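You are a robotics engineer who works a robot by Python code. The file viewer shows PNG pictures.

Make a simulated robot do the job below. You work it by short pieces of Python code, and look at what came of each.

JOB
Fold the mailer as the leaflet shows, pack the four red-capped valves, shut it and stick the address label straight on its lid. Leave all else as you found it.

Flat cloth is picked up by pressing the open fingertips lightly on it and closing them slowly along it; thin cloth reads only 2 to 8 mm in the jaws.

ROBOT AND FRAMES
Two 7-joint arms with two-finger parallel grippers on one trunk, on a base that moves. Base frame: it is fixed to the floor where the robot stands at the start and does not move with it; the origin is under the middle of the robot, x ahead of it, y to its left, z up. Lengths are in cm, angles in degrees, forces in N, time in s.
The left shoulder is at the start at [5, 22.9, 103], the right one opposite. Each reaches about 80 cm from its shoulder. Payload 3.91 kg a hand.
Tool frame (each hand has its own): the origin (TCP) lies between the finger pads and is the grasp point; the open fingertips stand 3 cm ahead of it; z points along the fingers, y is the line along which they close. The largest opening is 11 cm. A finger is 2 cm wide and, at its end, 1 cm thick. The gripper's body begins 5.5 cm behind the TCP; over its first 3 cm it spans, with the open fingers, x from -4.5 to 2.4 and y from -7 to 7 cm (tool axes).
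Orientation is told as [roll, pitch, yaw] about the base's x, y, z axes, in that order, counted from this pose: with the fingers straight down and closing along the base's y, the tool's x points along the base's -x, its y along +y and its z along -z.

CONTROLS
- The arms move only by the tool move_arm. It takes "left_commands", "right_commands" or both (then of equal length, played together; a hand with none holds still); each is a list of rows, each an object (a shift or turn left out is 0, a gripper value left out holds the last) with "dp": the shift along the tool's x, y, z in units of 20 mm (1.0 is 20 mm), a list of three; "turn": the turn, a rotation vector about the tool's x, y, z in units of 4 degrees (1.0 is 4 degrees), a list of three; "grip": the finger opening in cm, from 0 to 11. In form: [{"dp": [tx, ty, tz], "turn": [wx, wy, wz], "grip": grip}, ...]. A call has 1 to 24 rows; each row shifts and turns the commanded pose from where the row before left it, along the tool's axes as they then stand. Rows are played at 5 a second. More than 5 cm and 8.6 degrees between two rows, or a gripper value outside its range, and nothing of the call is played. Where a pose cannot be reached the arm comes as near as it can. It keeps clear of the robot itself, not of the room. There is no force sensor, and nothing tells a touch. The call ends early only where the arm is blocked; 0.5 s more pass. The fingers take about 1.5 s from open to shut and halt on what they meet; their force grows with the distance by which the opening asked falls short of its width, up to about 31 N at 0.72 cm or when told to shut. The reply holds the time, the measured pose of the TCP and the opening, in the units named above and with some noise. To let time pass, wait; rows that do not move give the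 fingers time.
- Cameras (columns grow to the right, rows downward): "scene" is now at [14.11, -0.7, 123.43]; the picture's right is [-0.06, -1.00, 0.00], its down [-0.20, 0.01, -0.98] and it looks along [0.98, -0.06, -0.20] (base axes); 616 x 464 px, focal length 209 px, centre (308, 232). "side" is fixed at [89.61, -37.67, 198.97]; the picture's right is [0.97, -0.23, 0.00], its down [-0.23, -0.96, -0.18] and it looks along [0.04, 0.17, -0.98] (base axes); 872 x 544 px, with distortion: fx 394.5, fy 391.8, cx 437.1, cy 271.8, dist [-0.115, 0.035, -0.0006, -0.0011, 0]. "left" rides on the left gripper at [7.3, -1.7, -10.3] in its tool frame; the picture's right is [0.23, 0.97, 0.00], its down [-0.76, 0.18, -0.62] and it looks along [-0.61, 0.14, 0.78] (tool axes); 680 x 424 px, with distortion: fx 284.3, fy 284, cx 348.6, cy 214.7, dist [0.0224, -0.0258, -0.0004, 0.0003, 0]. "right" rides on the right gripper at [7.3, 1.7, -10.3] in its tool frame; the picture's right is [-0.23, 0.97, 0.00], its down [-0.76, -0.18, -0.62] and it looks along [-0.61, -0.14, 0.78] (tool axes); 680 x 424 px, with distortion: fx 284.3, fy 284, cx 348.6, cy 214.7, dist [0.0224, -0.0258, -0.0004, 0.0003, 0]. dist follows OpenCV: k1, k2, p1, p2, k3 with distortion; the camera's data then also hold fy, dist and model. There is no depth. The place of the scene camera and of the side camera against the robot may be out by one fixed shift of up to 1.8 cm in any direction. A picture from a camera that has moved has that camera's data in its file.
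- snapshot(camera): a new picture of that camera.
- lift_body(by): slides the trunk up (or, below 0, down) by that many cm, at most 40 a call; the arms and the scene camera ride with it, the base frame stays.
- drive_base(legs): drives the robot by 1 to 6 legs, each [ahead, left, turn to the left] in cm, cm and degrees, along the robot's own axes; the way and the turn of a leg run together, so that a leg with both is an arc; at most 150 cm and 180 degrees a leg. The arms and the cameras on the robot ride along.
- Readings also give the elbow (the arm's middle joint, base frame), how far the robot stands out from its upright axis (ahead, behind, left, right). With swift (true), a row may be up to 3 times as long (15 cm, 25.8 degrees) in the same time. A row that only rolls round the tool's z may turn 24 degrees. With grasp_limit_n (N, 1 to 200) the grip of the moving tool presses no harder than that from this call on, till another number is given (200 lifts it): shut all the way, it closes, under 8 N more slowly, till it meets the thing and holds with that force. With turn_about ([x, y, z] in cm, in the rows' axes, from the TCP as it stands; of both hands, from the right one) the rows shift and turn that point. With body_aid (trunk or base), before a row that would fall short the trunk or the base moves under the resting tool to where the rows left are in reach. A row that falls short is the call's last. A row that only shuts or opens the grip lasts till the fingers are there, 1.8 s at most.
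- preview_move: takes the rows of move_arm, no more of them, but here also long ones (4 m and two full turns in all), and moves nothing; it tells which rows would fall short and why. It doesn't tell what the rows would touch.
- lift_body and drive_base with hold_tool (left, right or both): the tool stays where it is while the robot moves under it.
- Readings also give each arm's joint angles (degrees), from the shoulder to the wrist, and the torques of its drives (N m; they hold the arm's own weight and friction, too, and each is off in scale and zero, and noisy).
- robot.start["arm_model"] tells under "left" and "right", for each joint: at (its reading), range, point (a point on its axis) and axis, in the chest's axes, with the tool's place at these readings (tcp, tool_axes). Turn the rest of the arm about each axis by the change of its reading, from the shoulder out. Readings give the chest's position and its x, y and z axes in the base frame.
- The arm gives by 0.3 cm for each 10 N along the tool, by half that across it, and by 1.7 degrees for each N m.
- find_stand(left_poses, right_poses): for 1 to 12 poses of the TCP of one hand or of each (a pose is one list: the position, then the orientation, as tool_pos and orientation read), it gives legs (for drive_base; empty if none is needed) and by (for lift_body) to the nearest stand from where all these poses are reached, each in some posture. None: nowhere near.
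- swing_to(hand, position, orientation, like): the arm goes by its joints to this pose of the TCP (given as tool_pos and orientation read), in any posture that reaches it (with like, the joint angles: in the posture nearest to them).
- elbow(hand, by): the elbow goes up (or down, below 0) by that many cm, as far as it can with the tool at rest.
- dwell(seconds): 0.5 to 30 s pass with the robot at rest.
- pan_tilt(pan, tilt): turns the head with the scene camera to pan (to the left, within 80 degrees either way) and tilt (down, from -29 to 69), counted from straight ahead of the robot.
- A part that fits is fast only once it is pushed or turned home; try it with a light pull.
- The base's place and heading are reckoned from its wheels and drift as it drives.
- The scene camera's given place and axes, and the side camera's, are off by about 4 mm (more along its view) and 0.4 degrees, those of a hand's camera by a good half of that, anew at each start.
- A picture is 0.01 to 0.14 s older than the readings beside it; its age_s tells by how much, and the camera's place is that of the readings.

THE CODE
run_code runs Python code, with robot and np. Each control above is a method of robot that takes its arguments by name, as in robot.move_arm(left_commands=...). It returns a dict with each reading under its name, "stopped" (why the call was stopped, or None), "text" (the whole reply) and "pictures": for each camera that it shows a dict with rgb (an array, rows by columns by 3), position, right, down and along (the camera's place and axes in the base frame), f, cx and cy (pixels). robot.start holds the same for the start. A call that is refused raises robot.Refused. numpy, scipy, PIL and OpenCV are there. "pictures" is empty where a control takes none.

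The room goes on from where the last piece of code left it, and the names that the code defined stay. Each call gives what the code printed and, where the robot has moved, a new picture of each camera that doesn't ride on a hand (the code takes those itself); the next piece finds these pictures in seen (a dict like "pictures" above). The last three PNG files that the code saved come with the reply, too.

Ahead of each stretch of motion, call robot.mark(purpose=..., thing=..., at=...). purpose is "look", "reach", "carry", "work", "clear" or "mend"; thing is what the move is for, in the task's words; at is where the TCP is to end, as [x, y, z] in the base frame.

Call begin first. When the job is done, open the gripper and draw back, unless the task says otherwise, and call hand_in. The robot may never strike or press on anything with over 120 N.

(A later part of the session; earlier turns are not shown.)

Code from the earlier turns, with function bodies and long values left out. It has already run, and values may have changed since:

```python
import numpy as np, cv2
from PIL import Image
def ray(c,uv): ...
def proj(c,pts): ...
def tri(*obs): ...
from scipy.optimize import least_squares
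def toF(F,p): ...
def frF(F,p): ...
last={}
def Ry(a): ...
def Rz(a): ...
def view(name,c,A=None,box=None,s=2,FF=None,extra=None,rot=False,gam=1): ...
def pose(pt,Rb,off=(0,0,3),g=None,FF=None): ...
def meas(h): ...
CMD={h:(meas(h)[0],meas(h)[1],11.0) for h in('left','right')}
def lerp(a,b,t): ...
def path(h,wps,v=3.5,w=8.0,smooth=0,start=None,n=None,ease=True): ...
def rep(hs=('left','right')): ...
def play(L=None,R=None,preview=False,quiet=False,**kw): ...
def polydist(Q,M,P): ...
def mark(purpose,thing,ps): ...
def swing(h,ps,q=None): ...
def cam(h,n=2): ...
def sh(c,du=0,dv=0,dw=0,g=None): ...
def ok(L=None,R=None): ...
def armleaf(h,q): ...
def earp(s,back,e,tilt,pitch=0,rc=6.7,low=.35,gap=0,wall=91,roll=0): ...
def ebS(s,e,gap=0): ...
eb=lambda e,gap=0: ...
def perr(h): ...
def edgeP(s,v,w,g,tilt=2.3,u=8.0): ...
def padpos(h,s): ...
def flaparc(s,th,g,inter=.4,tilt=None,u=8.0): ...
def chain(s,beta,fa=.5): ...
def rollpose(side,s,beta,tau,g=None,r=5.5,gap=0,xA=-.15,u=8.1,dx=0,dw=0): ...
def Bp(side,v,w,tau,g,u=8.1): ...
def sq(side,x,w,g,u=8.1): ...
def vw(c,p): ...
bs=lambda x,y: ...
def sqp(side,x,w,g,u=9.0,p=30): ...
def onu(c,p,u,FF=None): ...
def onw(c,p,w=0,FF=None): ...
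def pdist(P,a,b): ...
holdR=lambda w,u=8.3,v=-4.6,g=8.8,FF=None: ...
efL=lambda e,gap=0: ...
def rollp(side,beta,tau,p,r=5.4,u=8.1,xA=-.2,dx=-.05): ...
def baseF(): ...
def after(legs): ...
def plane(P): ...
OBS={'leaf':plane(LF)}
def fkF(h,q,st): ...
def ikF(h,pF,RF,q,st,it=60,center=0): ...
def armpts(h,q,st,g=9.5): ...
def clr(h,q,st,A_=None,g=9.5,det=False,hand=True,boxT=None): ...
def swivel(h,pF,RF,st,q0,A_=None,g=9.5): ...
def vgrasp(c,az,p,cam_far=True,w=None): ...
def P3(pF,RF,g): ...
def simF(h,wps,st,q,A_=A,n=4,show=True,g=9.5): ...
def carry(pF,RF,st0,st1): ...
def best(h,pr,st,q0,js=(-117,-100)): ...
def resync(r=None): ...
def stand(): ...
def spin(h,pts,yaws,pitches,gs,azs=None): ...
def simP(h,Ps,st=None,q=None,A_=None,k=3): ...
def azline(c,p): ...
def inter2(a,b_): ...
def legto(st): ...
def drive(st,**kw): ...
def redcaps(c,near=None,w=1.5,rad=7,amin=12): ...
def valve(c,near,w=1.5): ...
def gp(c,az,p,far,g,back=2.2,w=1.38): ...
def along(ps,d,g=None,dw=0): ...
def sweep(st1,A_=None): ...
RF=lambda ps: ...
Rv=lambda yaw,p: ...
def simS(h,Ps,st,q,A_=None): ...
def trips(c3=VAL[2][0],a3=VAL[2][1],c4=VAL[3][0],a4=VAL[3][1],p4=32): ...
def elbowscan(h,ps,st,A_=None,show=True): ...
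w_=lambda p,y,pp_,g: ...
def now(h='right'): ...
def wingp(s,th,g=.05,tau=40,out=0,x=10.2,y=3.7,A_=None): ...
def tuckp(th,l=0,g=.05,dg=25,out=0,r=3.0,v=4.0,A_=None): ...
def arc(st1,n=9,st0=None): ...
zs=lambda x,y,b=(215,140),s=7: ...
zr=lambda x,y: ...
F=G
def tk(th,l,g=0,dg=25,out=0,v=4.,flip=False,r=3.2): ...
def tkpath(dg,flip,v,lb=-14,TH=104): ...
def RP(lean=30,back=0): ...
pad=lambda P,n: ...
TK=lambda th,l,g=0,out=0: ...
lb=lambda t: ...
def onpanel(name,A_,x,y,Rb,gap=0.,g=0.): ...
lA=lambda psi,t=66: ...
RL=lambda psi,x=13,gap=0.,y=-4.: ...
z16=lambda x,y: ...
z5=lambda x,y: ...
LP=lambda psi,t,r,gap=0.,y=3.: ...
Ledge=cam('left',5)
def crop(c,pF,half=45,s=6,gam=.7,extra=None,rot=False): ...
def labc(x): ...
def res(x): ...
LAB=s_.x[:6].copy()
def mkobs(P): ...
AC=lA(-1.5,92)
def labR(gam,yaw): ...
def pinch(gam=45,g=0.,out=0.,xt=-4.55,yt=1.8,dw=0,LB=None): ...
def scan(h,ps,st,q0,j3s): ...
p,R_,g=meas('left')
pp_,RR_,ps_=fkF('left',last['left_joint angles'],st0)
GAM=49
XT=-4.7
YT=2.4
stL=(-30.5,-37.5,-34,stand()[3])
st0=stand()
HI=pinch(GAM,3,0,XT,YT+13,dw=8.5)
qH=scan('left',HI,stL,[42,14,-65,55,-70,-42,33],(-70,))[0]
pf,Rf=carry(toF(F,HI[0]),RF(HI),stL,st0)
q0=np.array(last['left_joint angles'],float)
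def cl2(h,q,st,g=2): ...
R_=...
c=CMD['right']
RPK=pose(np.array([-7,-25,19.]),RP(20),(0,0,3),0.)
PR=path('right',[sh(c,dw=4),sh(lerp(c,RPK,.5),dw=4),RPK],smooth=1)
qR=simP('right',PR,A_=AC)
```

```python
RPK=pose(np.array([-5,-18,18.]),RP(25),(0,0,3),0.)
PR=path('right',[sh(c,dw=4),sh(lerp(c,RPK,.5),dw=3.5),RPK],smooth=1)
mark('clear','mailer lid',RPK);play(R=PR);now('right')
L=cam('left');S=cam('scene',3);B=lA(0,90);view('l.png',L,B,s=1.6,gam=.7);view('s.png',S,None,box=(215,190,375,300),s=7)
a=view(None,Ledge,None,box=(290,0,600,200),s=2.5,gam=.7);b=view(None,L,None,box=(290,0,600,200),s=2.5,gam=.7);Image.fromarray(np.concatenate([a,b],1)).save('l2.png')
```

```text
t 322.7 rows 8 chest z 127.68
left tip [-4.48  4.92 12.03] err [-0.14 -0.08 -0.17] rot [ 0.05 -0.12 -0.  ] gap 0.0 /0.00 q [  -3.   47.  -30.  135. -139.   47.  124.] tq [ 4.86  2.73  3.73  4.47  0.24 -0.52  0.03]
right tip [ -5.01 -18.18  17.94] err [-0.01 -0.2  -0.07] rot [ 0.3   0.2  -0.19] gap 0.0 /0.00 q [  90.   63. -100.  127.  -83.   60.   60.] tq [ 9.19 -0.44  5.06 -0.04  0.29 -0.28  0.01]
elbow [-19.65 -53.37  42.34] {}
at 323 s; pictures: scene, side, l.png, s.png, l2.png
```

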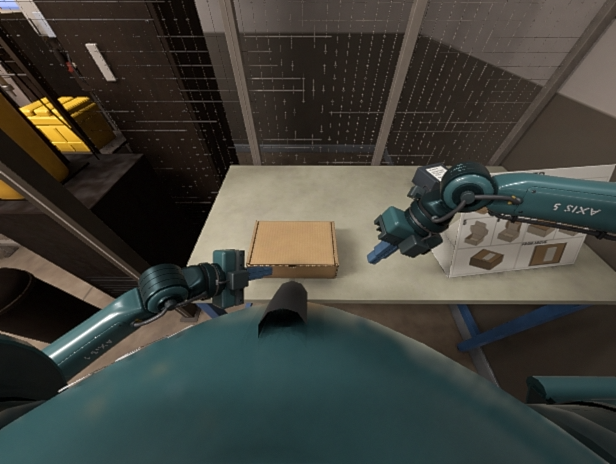

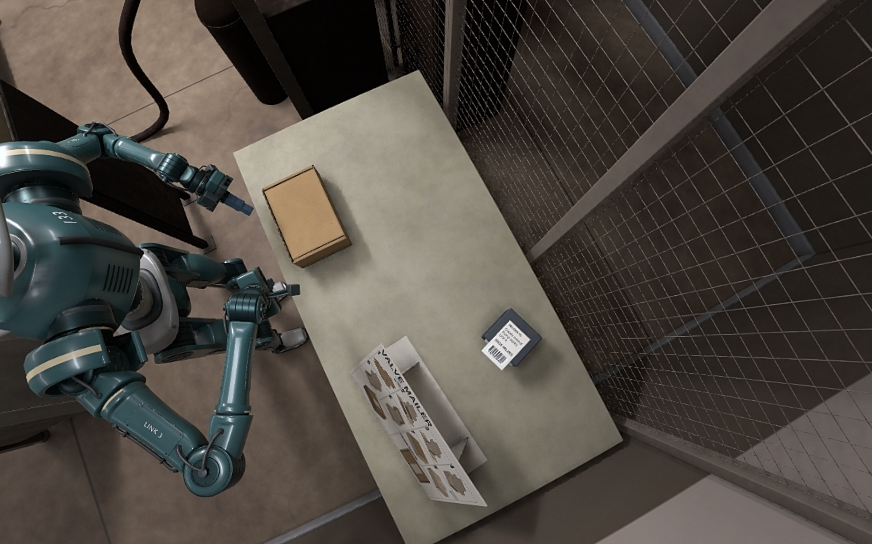

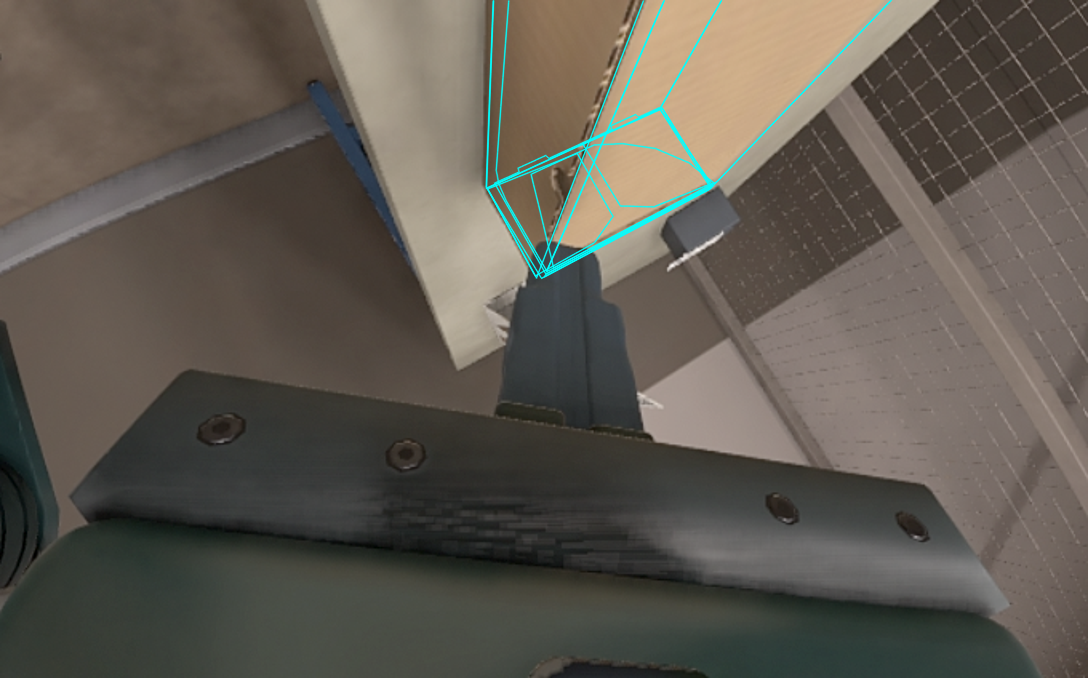

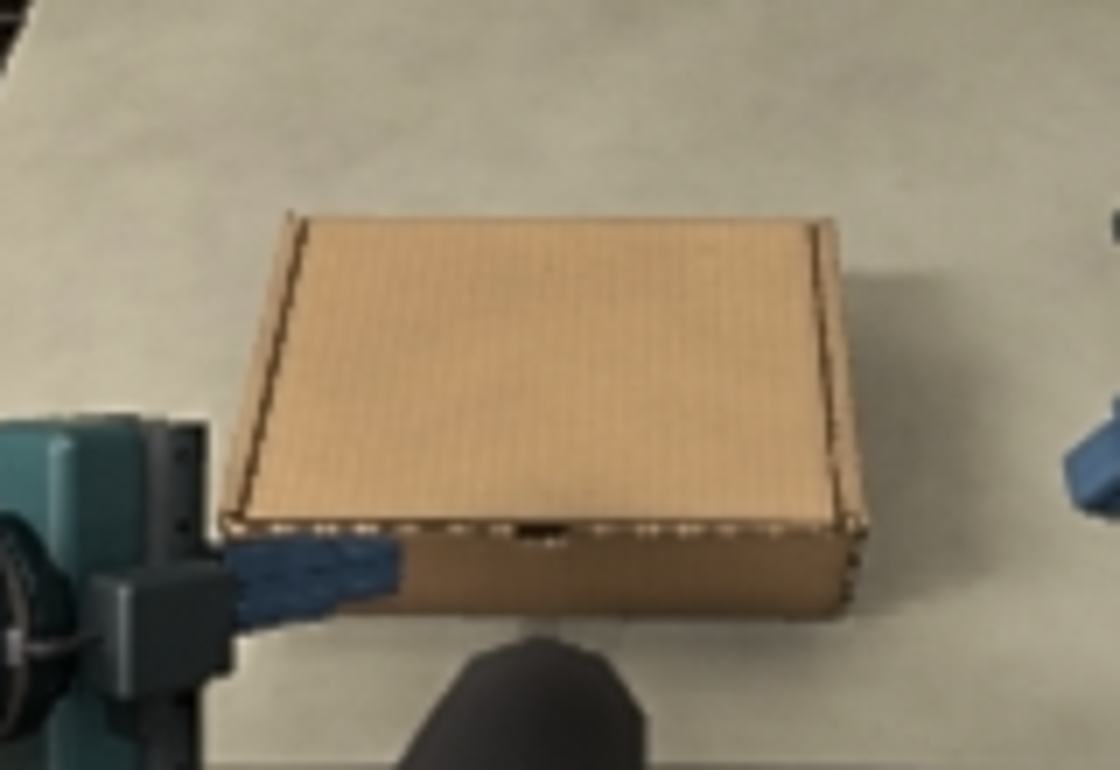

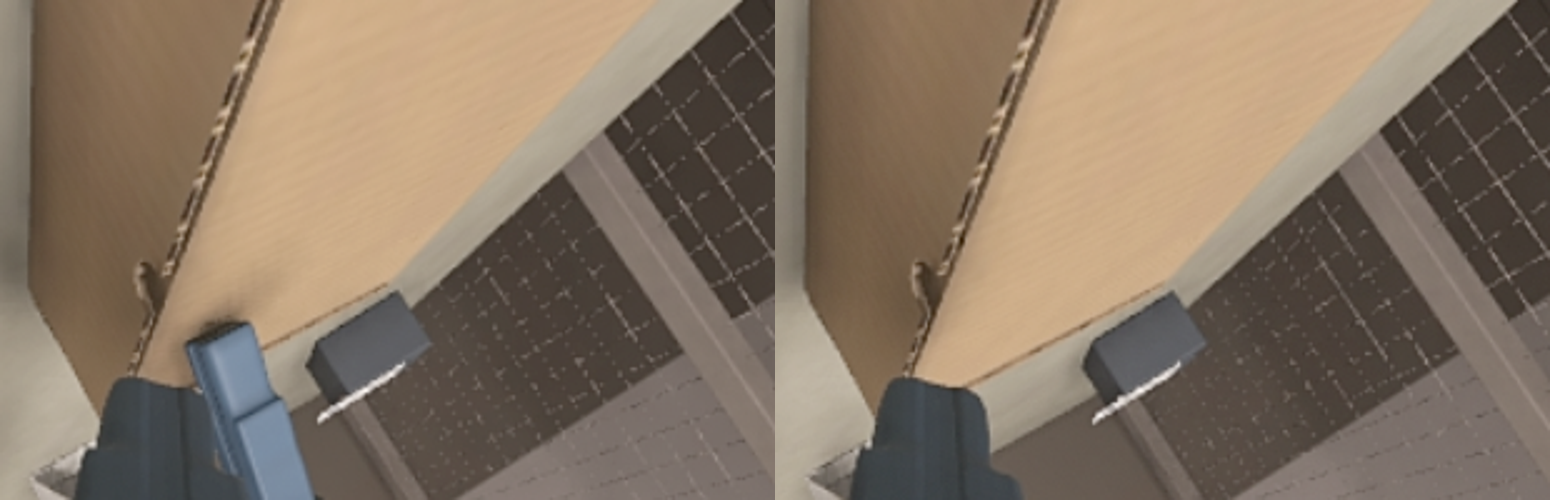

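```python
Sshut=S;Dshut=cam('side',4)
st0=stand();stL=(-30.5,-37.5,-34,st0[3])
HI=pinch(GAM,3,0,XT,YT+14,dw=10.5)
qH=scan('left',HI,stL,[42,14,-65,55,-70,-42,33],(-70,))[0]
pf,Rf=carry(toF(F,HI[0]),RF(HI),stL,st0);HI0=P3(pf,Rf,0.)
mark('reach','address label',pinch(GAM,0,0,XT,YT));swing('left',HI0,qH);now('left')
qL=np.array(last['left_joint angles']);qR=np.array(last['right_joint angles']);worst=99
for st in arc(stL):
    a,b=cl2('left',qL,st),clr('right',qR,st);print(np.round(st[:3]),a,b);worst=min(worst,min(a.values()),b[0])
if worst>2.5:
    drive(stL);rep()
    L=cam('left');S=cam('scene',3);D=cam('side')
    ex=[frF(F,labc(LAB))]+[frF(F,OBS[k][1]) for k in('leaf','gusL','disp')]
    view('l.png',L,None,s=1.6,gam=.7,extra=ex);view('s.png',S,AC,box=(100,110,500,330),s=3,extra=ex)
```

```text
left tip [15.57 25.63 17.64] err [-0.    0.03  0.04] rot [0.18 0.22 0.32] gap 0.0 /0.00 q [ 31.  57. -66. 109. -47. -58.  18.] tq [ 9.1   4.33  6.43  2.46 -0.41 -0.25 -0.04]
elbow [-25.81  44.19  27.23] {}
[-41.  -4.   1.] {'leaf': 65.3, 'gusL': 73.9, 'table': 13.0, 'box': 9.5} (20.4, 'leaf')
[-38.  -8.  -4.] {'leaf': 57.6, 'gusL': 66.3, 'table': 13.0, 'box': 4.2} (14.7, 'leaf')
[-36. -12.  -8.] {'leaf': 49.8, 'gusL': 58.5, 'table': 13.0, 'box': 3.9} (10.9, 'leaf')
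[-34. -16. -12.] {'leaf': 42.0, 'gusL': 50.7, 'table': 13.0, 'box': 3.9} (11.0, 'leaf')
[-33. -20. -17.] {'leaf': 34.1, 'gusL': 42.7, 'table': 13.0, 'box': 3.9} (12.6, 'leaf')
[-32. -24. -21.] {'leaf': 26.4, 'gusL': 34.8, 'table': 13.0, 'box': 4.5} (12.9, 'leaf')
[-31. -29. -25.] {'leaf': 18.7, 'gusL': 26.9, 'table': 13.0, 'box': 6.7} (13.1, 'wall')
[-31. -33. -30.] {'leaf': 11.4, 'gusL': 19.1, 'table': 13.0, 'box': 9.4} (9.0, 'wall')
[-30. -38. -34.] {'leaf': 4.9, 'gusL': 11.6, 'table': 13.0, 'box': 11.4} (5.2, 'wall')
leg [ 19.6 -29.7 -34.5] now [-31.2 -37.9 -34.8  42.4] t 329.1
left tip [ 31.7  -45.84  17.68] err [0. 0. 0.] rot [0. 0. 0.] gap 0.0 /0.00 q [ 31.  57. -66. 109. -47. -58.  18.] tq [ 8.68  4.72  6.21  2.93 -0.51 -0.1   0.07]
right tip [-10.07 -69.75  17.92] err [0. 0. 0.] rot [0. 0. 0.] gap 0.0 /0.00 q [  90.   63. -100.  126.  -83.   60.   60.] tq [ 9.76 -0.26  4.86  0.21  0.11 -0.3   0.08]
at 329 s; pictures: scene, side, l.png, s.png
```

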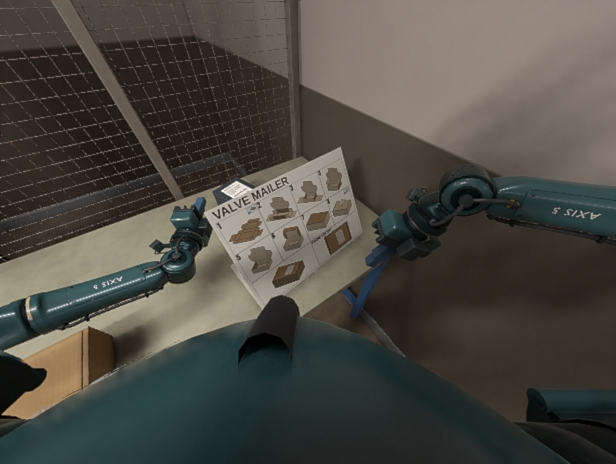

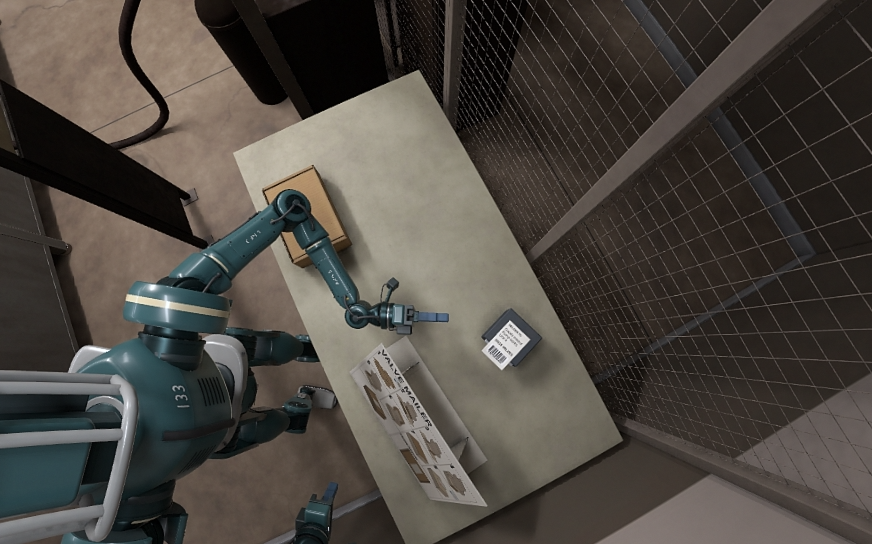

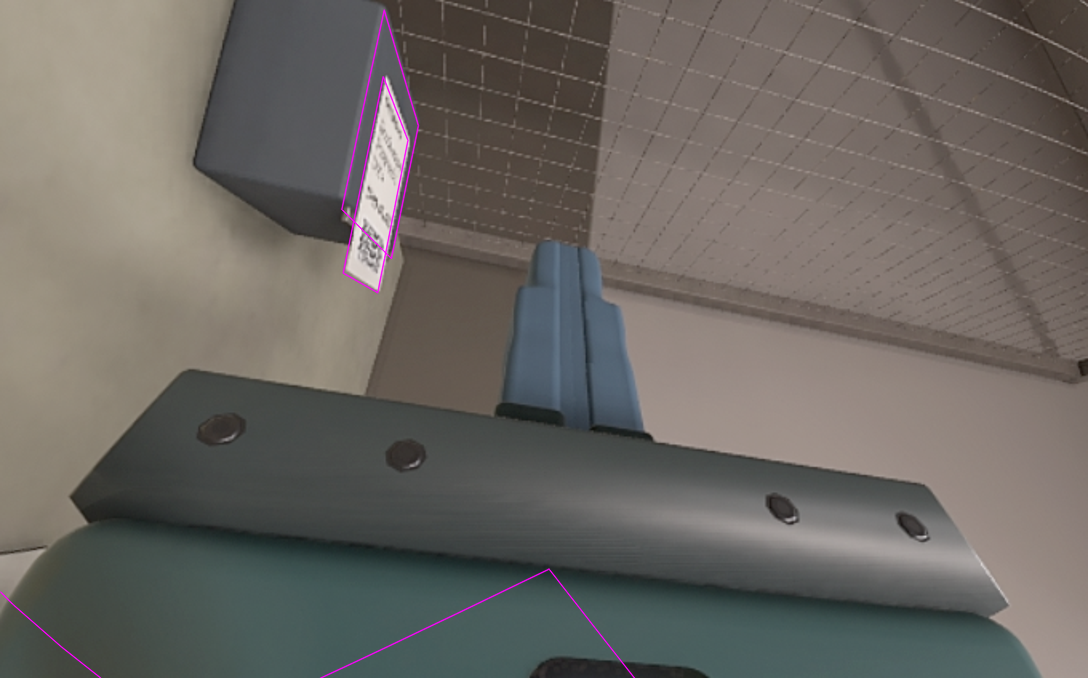

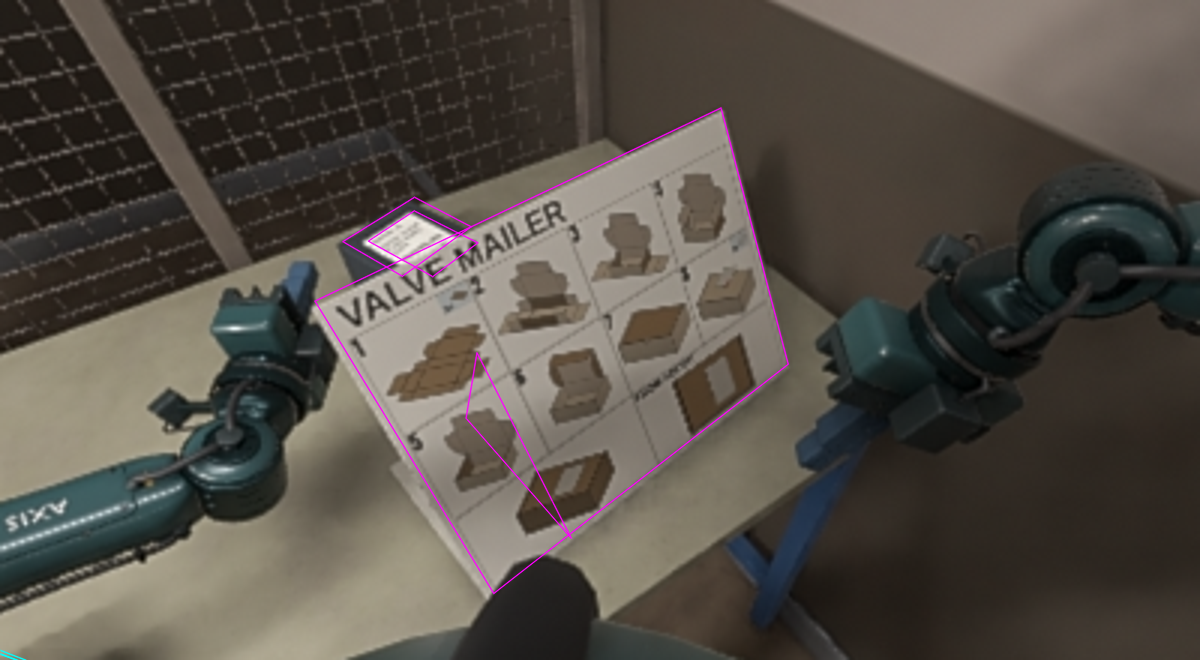

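```python
La=cam('left',3);S8=cam('scene',8)
P=frF(F,OBS['leaf'][1]);gx,gy=np.meshgrid(np.linspace(0,1,1260),np.linspace(0,1,900))
X=(P[0]*(1-gx[...,None])+P[1]*gx[...,None])*(1-gy[...,None])+(P[3]*(1-gx[...,None])+P[2]*gx[...,None])*gy[...,None]
uv=proj(S8,X.reshape(-1,3)).reshape(900,1260,2).astype(np.float32)
Image.fromarray(cv2.remap((255*(S8['rgb']/255.)**.7).astype(np.uint8),uv[...,0],uv[...,1],cv2.INTER_CUBIC)).save('a.png')
PRE=pinch(GAM,3,0,XT,YT+6.5)
PL=path('left',[pinch(GAM,2,0,XT+.5,YT+12.5,dw=3),PRE],smooth=1,v=3)
q=np.array(last['left_joint angles'],float)
for p in PL: q,e=ikF('left',toF(F,p[0]),RF(p),q,stand(),30,8);print(cl2('left',q,stand()))
if ok(PL):
    play(L=PL);print(toF(F,np.array(last['left_elbow'])),cl2('left',last['left_joint angles'],stand()))
    Lb=cam('left',3);D=cam('side',3);view('l.png',Lb,None,s=1.6,gam=.7,extra=ex[:1]);view('d.png',D,None,box=(300,250,560,420),s=5,gam=.7)
```

```text
{'leaf': 4.7, 'gusL': 10.4, 'table': 11.6, 'box': 10.7}
{'leaf': 5.3, 'gusL': 10.0, 'table': 9.1, 'box': 9.3}
{'leaf': 5.8, 'gusL': 9.4, 'table': 6.8, 'box': 8.0}
{'leaf': 5.8, 'gusL': 8.0, 'table': 4.7, 'box': 7.2}
{'leaf': 5.1, 'gusL': 6.2, 'table': 3.5, 'box': 6.4}
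{'leaf': 5.0, 'gusL': 5.0, 'table': 2.7, 'box': 5.9}
{'leaf': 5.0, 'gusL': 4.5, 'table': 2.3, 'box': 5.7}
every row is in reach
t 331.0 rows 7 chest z 127.71
left tip [ 35.14 -51.94   7.12] err [-0.05  0.07 -0.  ] rot [ 0.08 -0.27 -0.17] gap 2.95 /3.00 q [ 33.  36. -69.  77. -62. -52.  32.] tq [10.09  2.76  5.52  2.89 -0.27 -0.45  0.02]
right tip [-10.1  -69.96  17.95] err [-0.03 -0.21  0.03] rot [0. 0. 0.] gap 0.0 /0.00 q [  90.   63. -100.  126.  -83.   60.   60.] tq [ 9.08  0.32  4.9   0.1   0.21 -0.37  0.03]
[  7.6  -16.04  20.66] {'leaf': 4.6, 'gusL': 4.0, 'table': 2.3, 'box': 7.0}
at 331 s; pictures: scene, side, a.png, l.png, d.png
```

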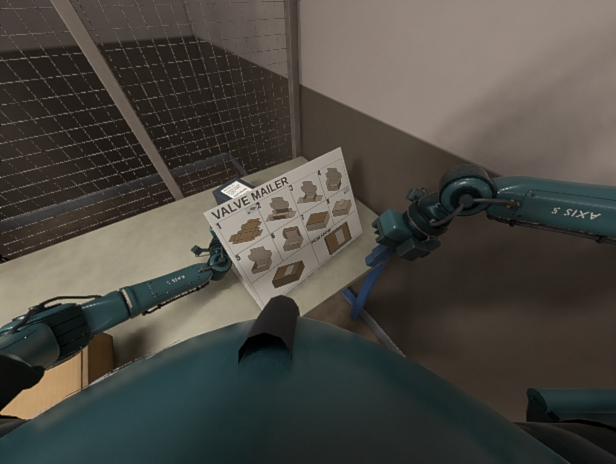

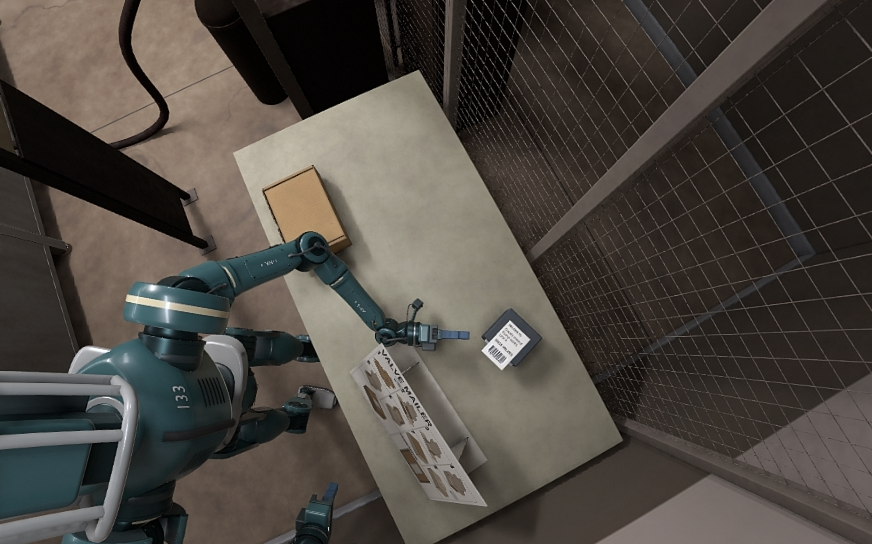

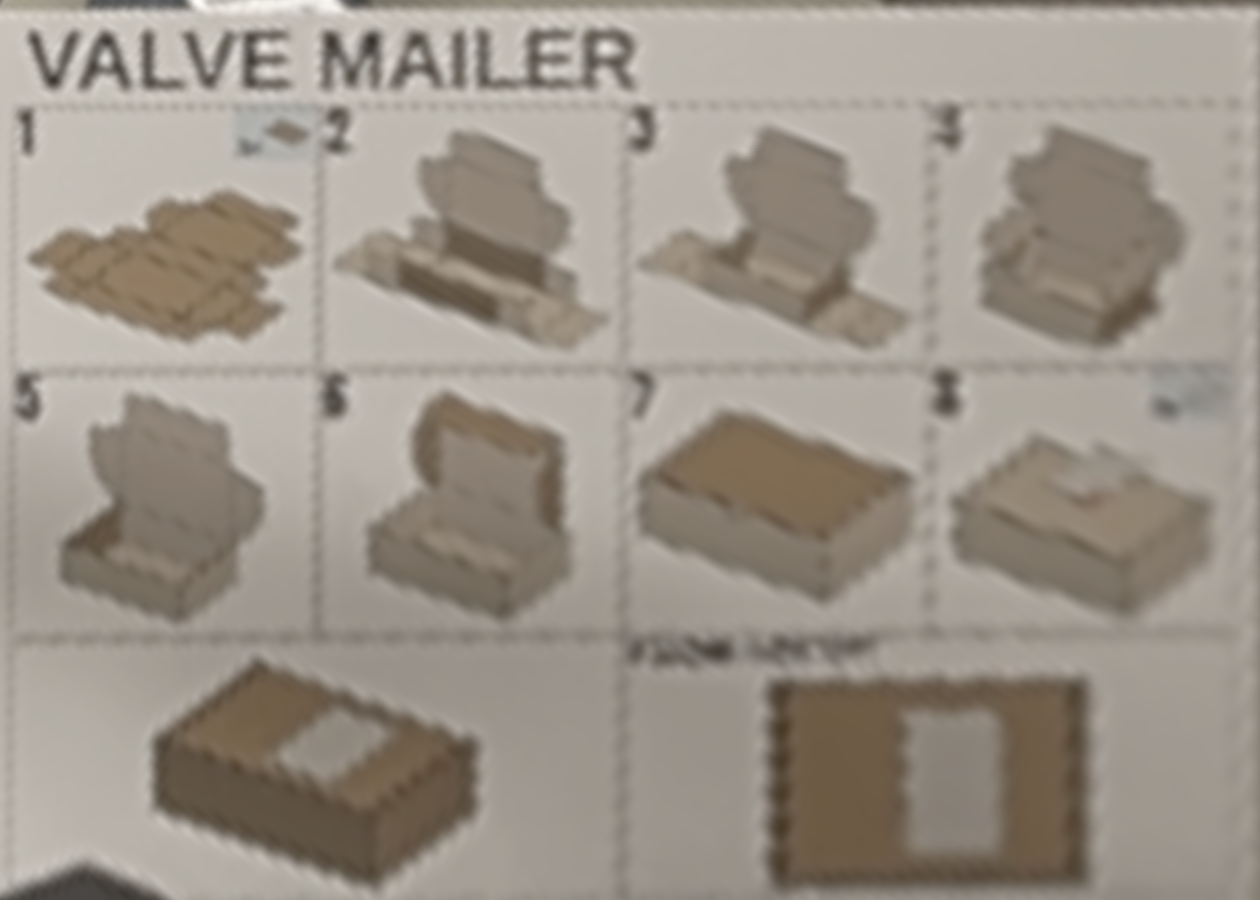

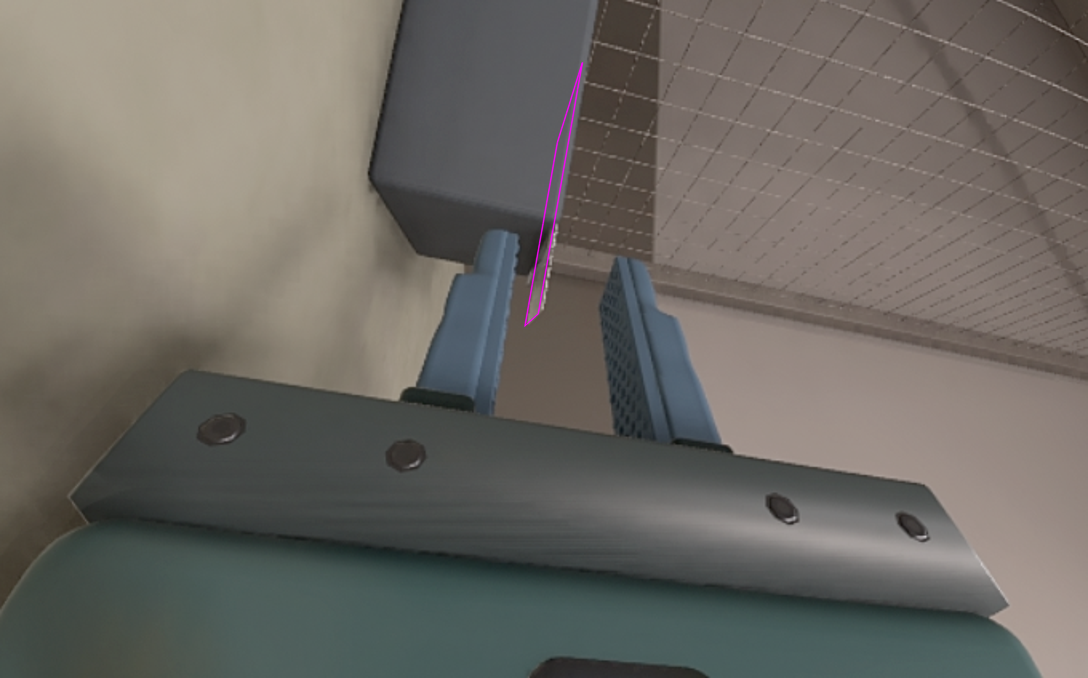

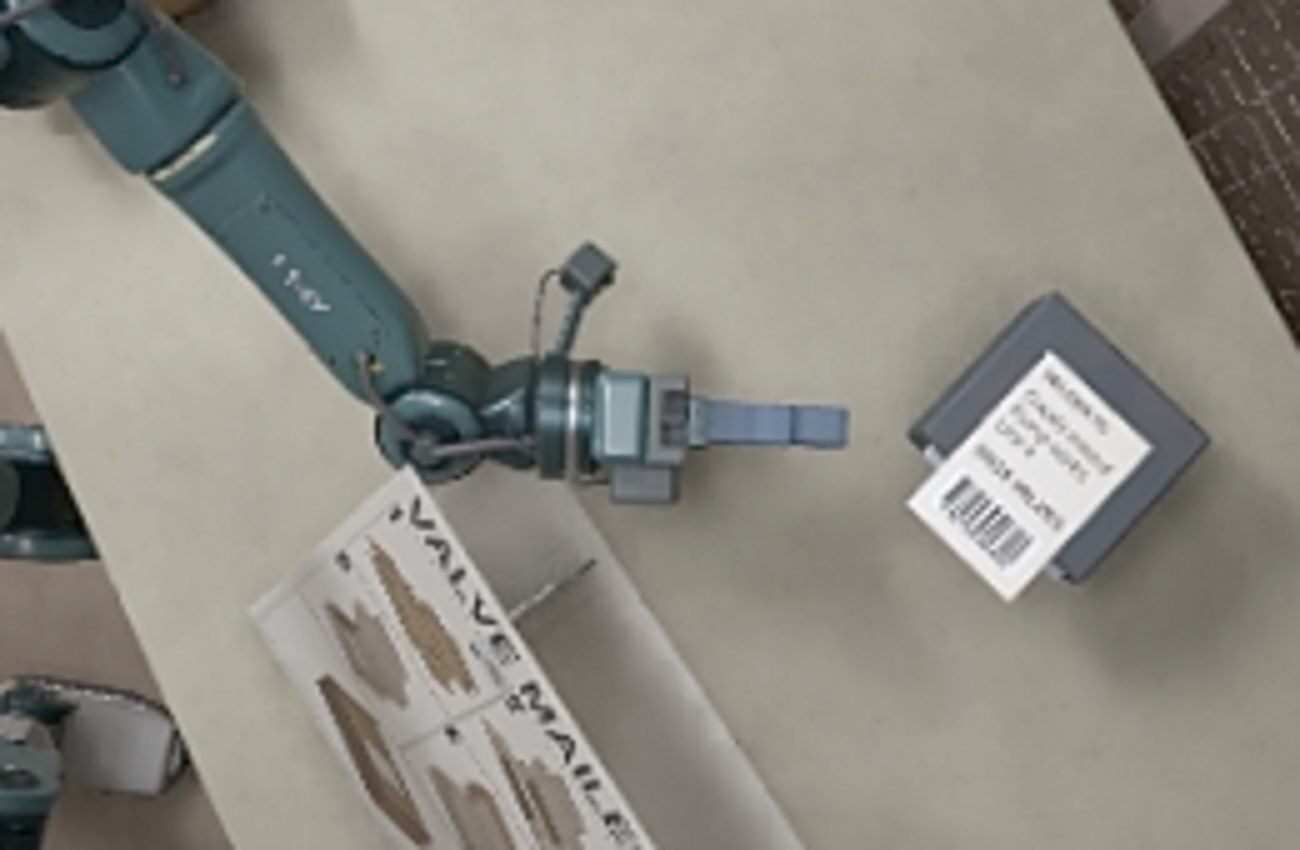

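```python
view('l.png',Lb,None,box=(300,120,390,220),s=10,gam=.7);view('l2.png',La,None,box=(195,35,285,195),s=7,gam=.7)
print((proj(Lb,frF(F,labc(LAB)))-[300,120]+.5)*10-.5,(proj(La,frF(F,labc(LAB)))-[195,35]+.5)*7-.5)
```

```text
[[ 638.99 -807.93]
 [ 482.78 -308.8 ]
 [ 280.68  835.91]
 [ 363.59  761.52]] [[ 311.38   90.48]
 [ 419.41  368.73]
 [ 287.16 1035.05]
 [ 136.23  949.34]]
at 331 s; pictures: l.png, l2.png
```

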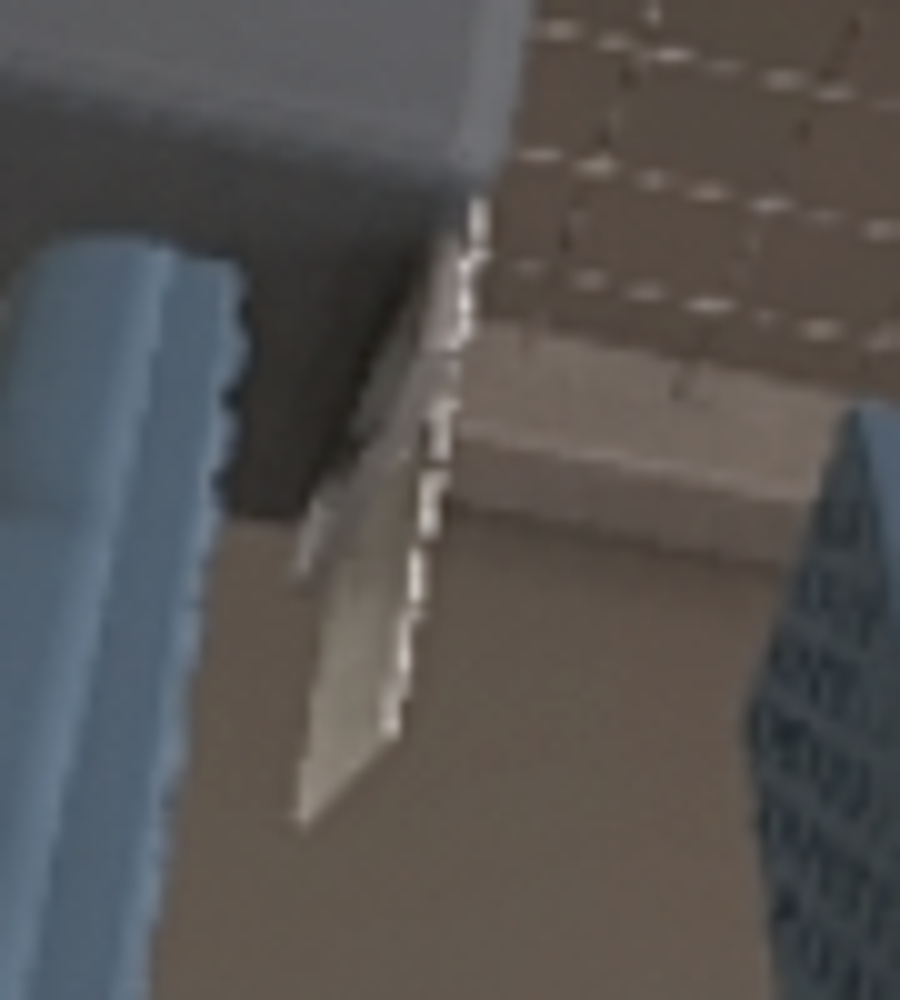

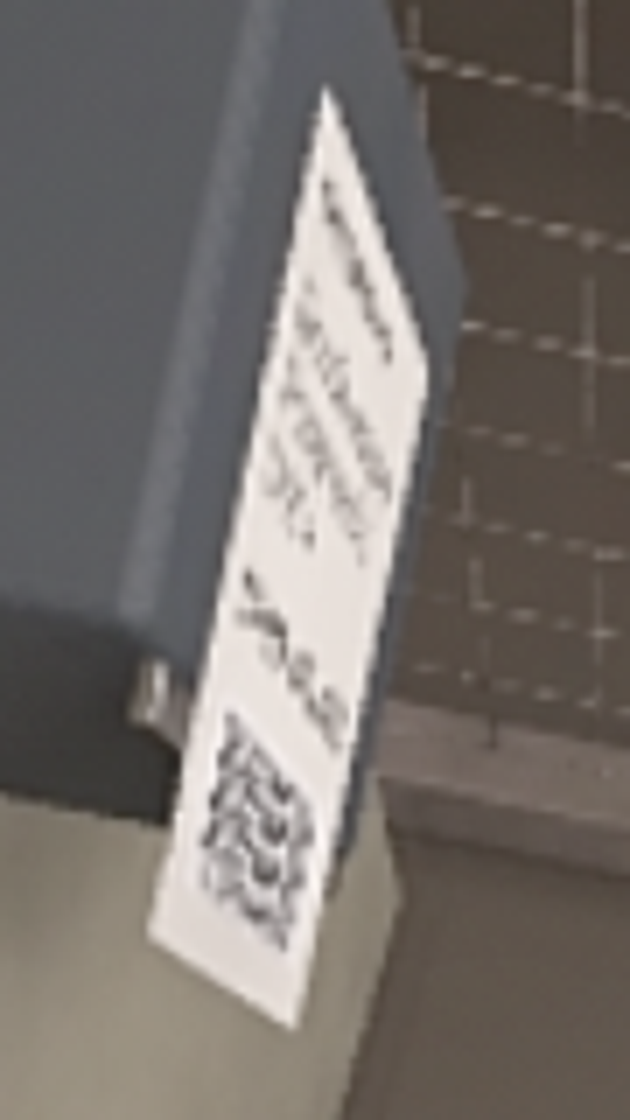

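```python
za=lambda x,y:zs(x,y,(195,35),7);zb=lambda x,y:zs(x,y,(300,120),10)
ob=[(La,0,za(324,82)),(La,1,za(430,366)),(La,2,za(296,1032)),(La,3,za(147,938)),(Lb,2,zb(300,832)),(Lb,3,zb(392,742))]
def res(x):
    P=frF(F,labc(np.r_[x,LAB[4:]]));return np.concatenate([proj(c,P[i])[0]-uv for c,i,uv in ob]+[[(x[3]-20.9)*1.0]])
s_=least_squares(res,LAB[:4]);print(LAB,s_.x.round(2),s_.fun.round(1));LAB1=np.r_[s_.x,LAB[4:]]
toL=lambda p,LB:(p-LB[:3])@Rz(LB[3])
print('bar near end',toL(onw(La,za(140,722),LAB1[2]-.3),LAB1).round(2),'far end',toL(tri((Lb,zb(298,585)),(Lb,zb(298,585)))[0],LAB1) if False else '')
o,d=ray(Lb,zb(298,585));o=toL(toF(F,o),LAB1);d=(F[1].T@d)@Rz(LAB1[3]);print('bar far end',(o+d*(-4.9-o[1])/d[1]).round(2))
# finger tips against the label in the side picture
zd=lambda x,y:zs(x,y,(300,250),5)
tip=onw(D,zd(848,426),7.1+2.5);c3=onw(D,zd(906,501),7.2);c0=onw(D,zd(1048,350),7.2);c2=onw(D,zd(1008,603),7.2)
print('side cam: tip from near-left corner',((tip-c3)@Rz(LAB1[3])).round(2),'model',(toL(toF(F,meas('left')[0]+3*meas('left')[1][:,2]),LAB1)-[-5.715,3.825,0]).round(2),np.degrees(np.arctan2(*(c0-c3)[1::-1])))
```

```text
[ 42.76 -58.65   7.11  20.88  11.43   7.65] [ 42.82 -58.52   7.27  20.38] [ 0.2 -0.1 -0.1 -0.1 -0.  -0.1  0.1  0.1 -0.1 -0.2 -0.1  0.2 -0.5]
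bar near end [-3.23  4.71 -0.3 ] far end 
bar far end [-3.2  -4.9  -0.36]
side cam: tip from near-left corner [0.6  5.12 2.4 ] model [ 0.8   5.02 -0.15] 20.36176760467494
at 331 s; pictures: none, as the robot has not moved
```

```python
LAB=LAB1
PIN=pinch(GAM,0,0,XT,YT,dw=-.02)
PL=path('left',[pinch(GAM,2.4,0,XT,YT+2),pinch(GAM,1.3,0,XT,YT,dw=-.02)],v=2)
mark('reach','address label',PIN);play(L=PL,quiet=True);play(L=[PIN])
Lc=cam('left',2);D=cam('side',3);view('l.png',Lc,None,s=1.6,gam=.7,extra=[frF(F,labc(LAB))]);view('d.png',D,None,box=(340,280,560,420),s=6,gam=.7)
```

```text
t 333.4 rows 1 chest z 127.72
left tip [ 37.7  -57.72   7.38] err [0.11 0.17 0.12] rot [ 0.08 -0.27  0.33] gap 0.0 /0.00 q [ 39.  26. -69.  62. -63. -48.  34.] tq [11.37  1.08  4.5   2.41 -0.11 -0.2  -0.02]
right tip [-10.13 -69.95  17.95] err [-0.05 -0.2   0.03] rot [0.06 0.08 0.  ] gap 0.0 /0.00 q [  90.   63. -100.  126.  -83.   60.   60.] tq [ 9.1   0.16  4.9   0.15  0.19 -0.39  0.03]
at 333 s; pictures: scene, side, l.png, d.png
```

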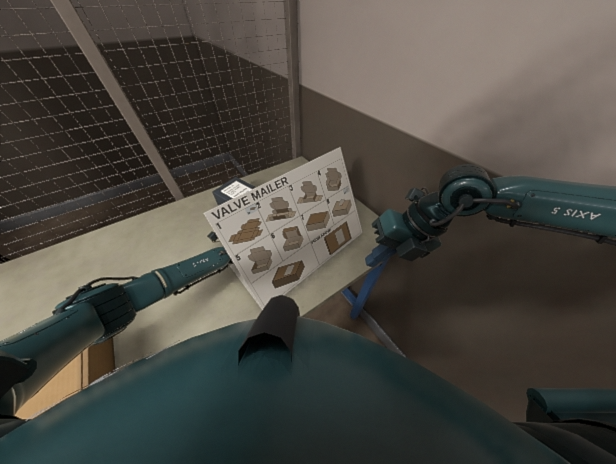

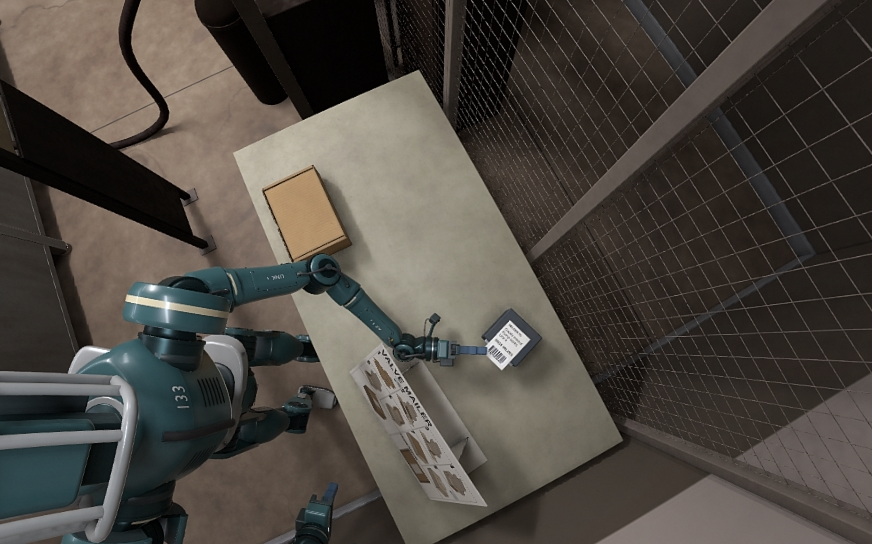

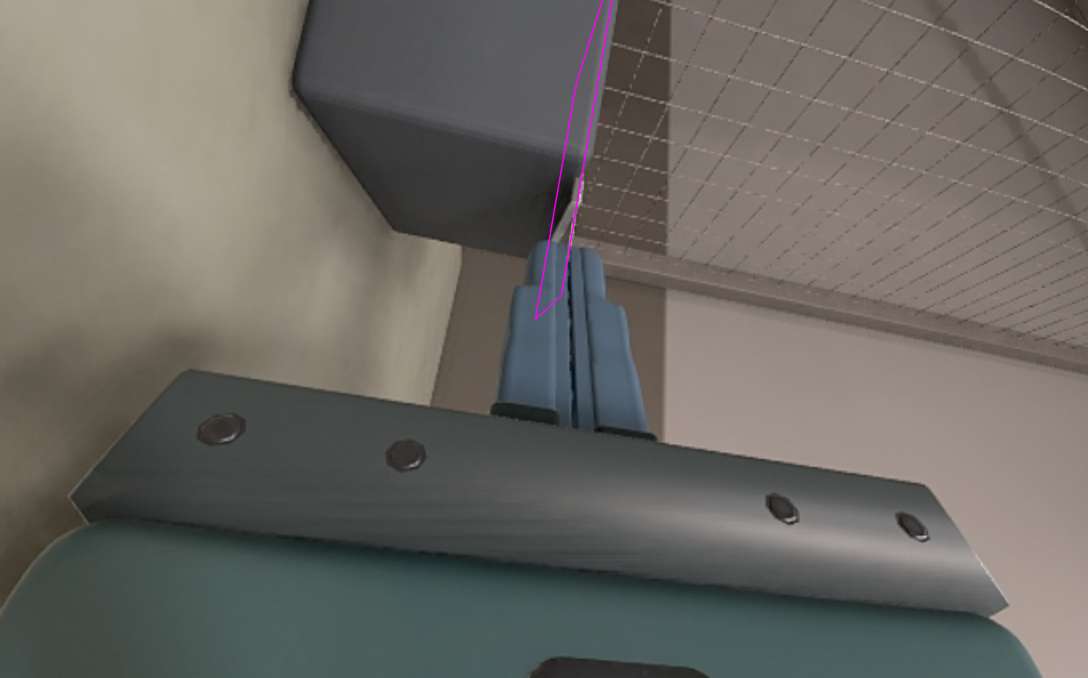

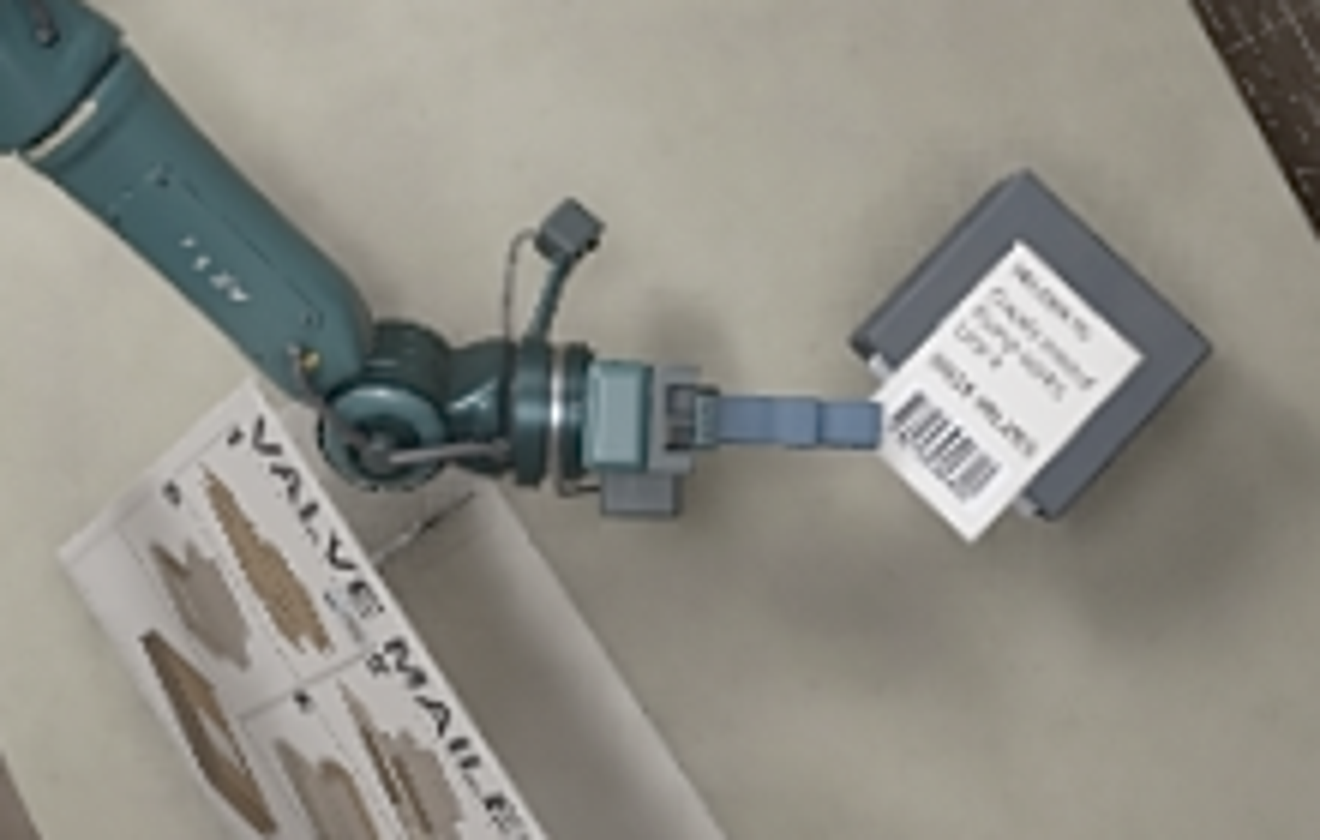

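```python
pm,Rm,_=meas('left');RLB=F[1]@Rz(LAB[3]);T_R=Rm.T@RLB;T_p=Rm.T@(frF(F,LAB[:3])-pm);T_p[1]=0;print(T_p,T_R.round(3))
def hold(cF,RlF,g=0.):   # hand pose that puts the label centre at cF with axes RlF
    Rw=F[1]@RlF@T_R.T;return (frF(F,cF)-Rw@T_p,Rw,float(g))
def tilt(far,yaw,beta,g=0.):  # label with the middle of its far edge at far, near end raised by beta
    Rl=Rz(yaw)@Ry(beta);return hold(np.array(far,float)-Rl[:,0]*LAB[4]/2,Rl,g)
def labnow(ps=None):
    p,R_=(ps or meas('left'))[:2];return labc([0,0,0,0,LAB[4],LAB[5]])@(R_@T_R).T+p+R_@T_p
far0=LAB[:3]+Rz(LAB[3])[:,0]*LAB[4]/2;ey=Rz(LAB[3])[:,1]
PL=[tilt(far0+[0,0,.05],LAB[3],b) for b in(1,2.5,4.5,6.5,8)]+[tilt(far0+[0,0,d]+ey*e,LAB[3],8) for d,e in((.6,0),(1.4,.3),(2.0,.8))]
q=np.array(last['left_joint angles'],float)
for p in PL[::2]+PL[-1:]: q,e=ikF('left',toF(F,p[0]),RF(p),q,stand(),30,8);print(toF(F,p[0]+3*p[1][:,2]).round(1),cl2('left',q,stand()))
mark('work','address label',PL[-1]);play(L=PL)
Lc=cam('left',2);D=cam('side',3);view('l.png',Lc,None,s=1.6,gam=.7,extra=[labnow()]);view('d.png',D,None,box=(340,280,560,420),s=6,gam=.7)
```

```text
[1.72 0.   7.89] [[ 0.75  0.66  0.  ]
 [-0.01  0.    1.  ]
 [ 0.66 -0.75  0.  ]]
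[ 37.7 -57.7   7.5] {'leaf': 4.4, 'gusL': 0.9, 'table': 2.9, 'box': 9.3}
[ 37.7 -57.7   8.1] {'leaf': 3.9, 'gusL': 1.2, 'table': 4.4, 'box': 8.9}
[ 37.8 -57.7   8.7] {'leaf': 3.6, 'gusL': 1.6, 'table': 5.9, 'box': 8.7}
[ 37.7 -57.4  10.1] {'leaf': 3.2, 'gusL': 2.1, 'table': 7.2, 'box': 8.5}
[ 37.5 -56.9  10.7] {'leaf': 3.3, 'gusL': 2.6, 'table': 7.8, 'box': 8.2}
t 335.4 rows 8 chest z 127.71
left tip [ 37.61 -56.76  10.56] err [ 0.09  0.18 -0.12] rot [-0.09 -0.18 -0.04] gap 0.0 /0.00 q [ 39.  32. -65.  76. -48. -46.  23.] tq [12.26  1.29  5.45  2.15 -0.41 -0.21  0.04]
right tip [-10.1  -69.96  17.95] err [-0.03 -0.21  0.03] rot [0. 0. 0.] gap 0.0 /0.00 q [  90.   63. -100.  126.  -83.   60.   60.] tq [ 9.33  0.21  4.9   0.2   0.18 -0.35  0.05]
at 335 s; pictures: scene, side, l.png, d.png
```

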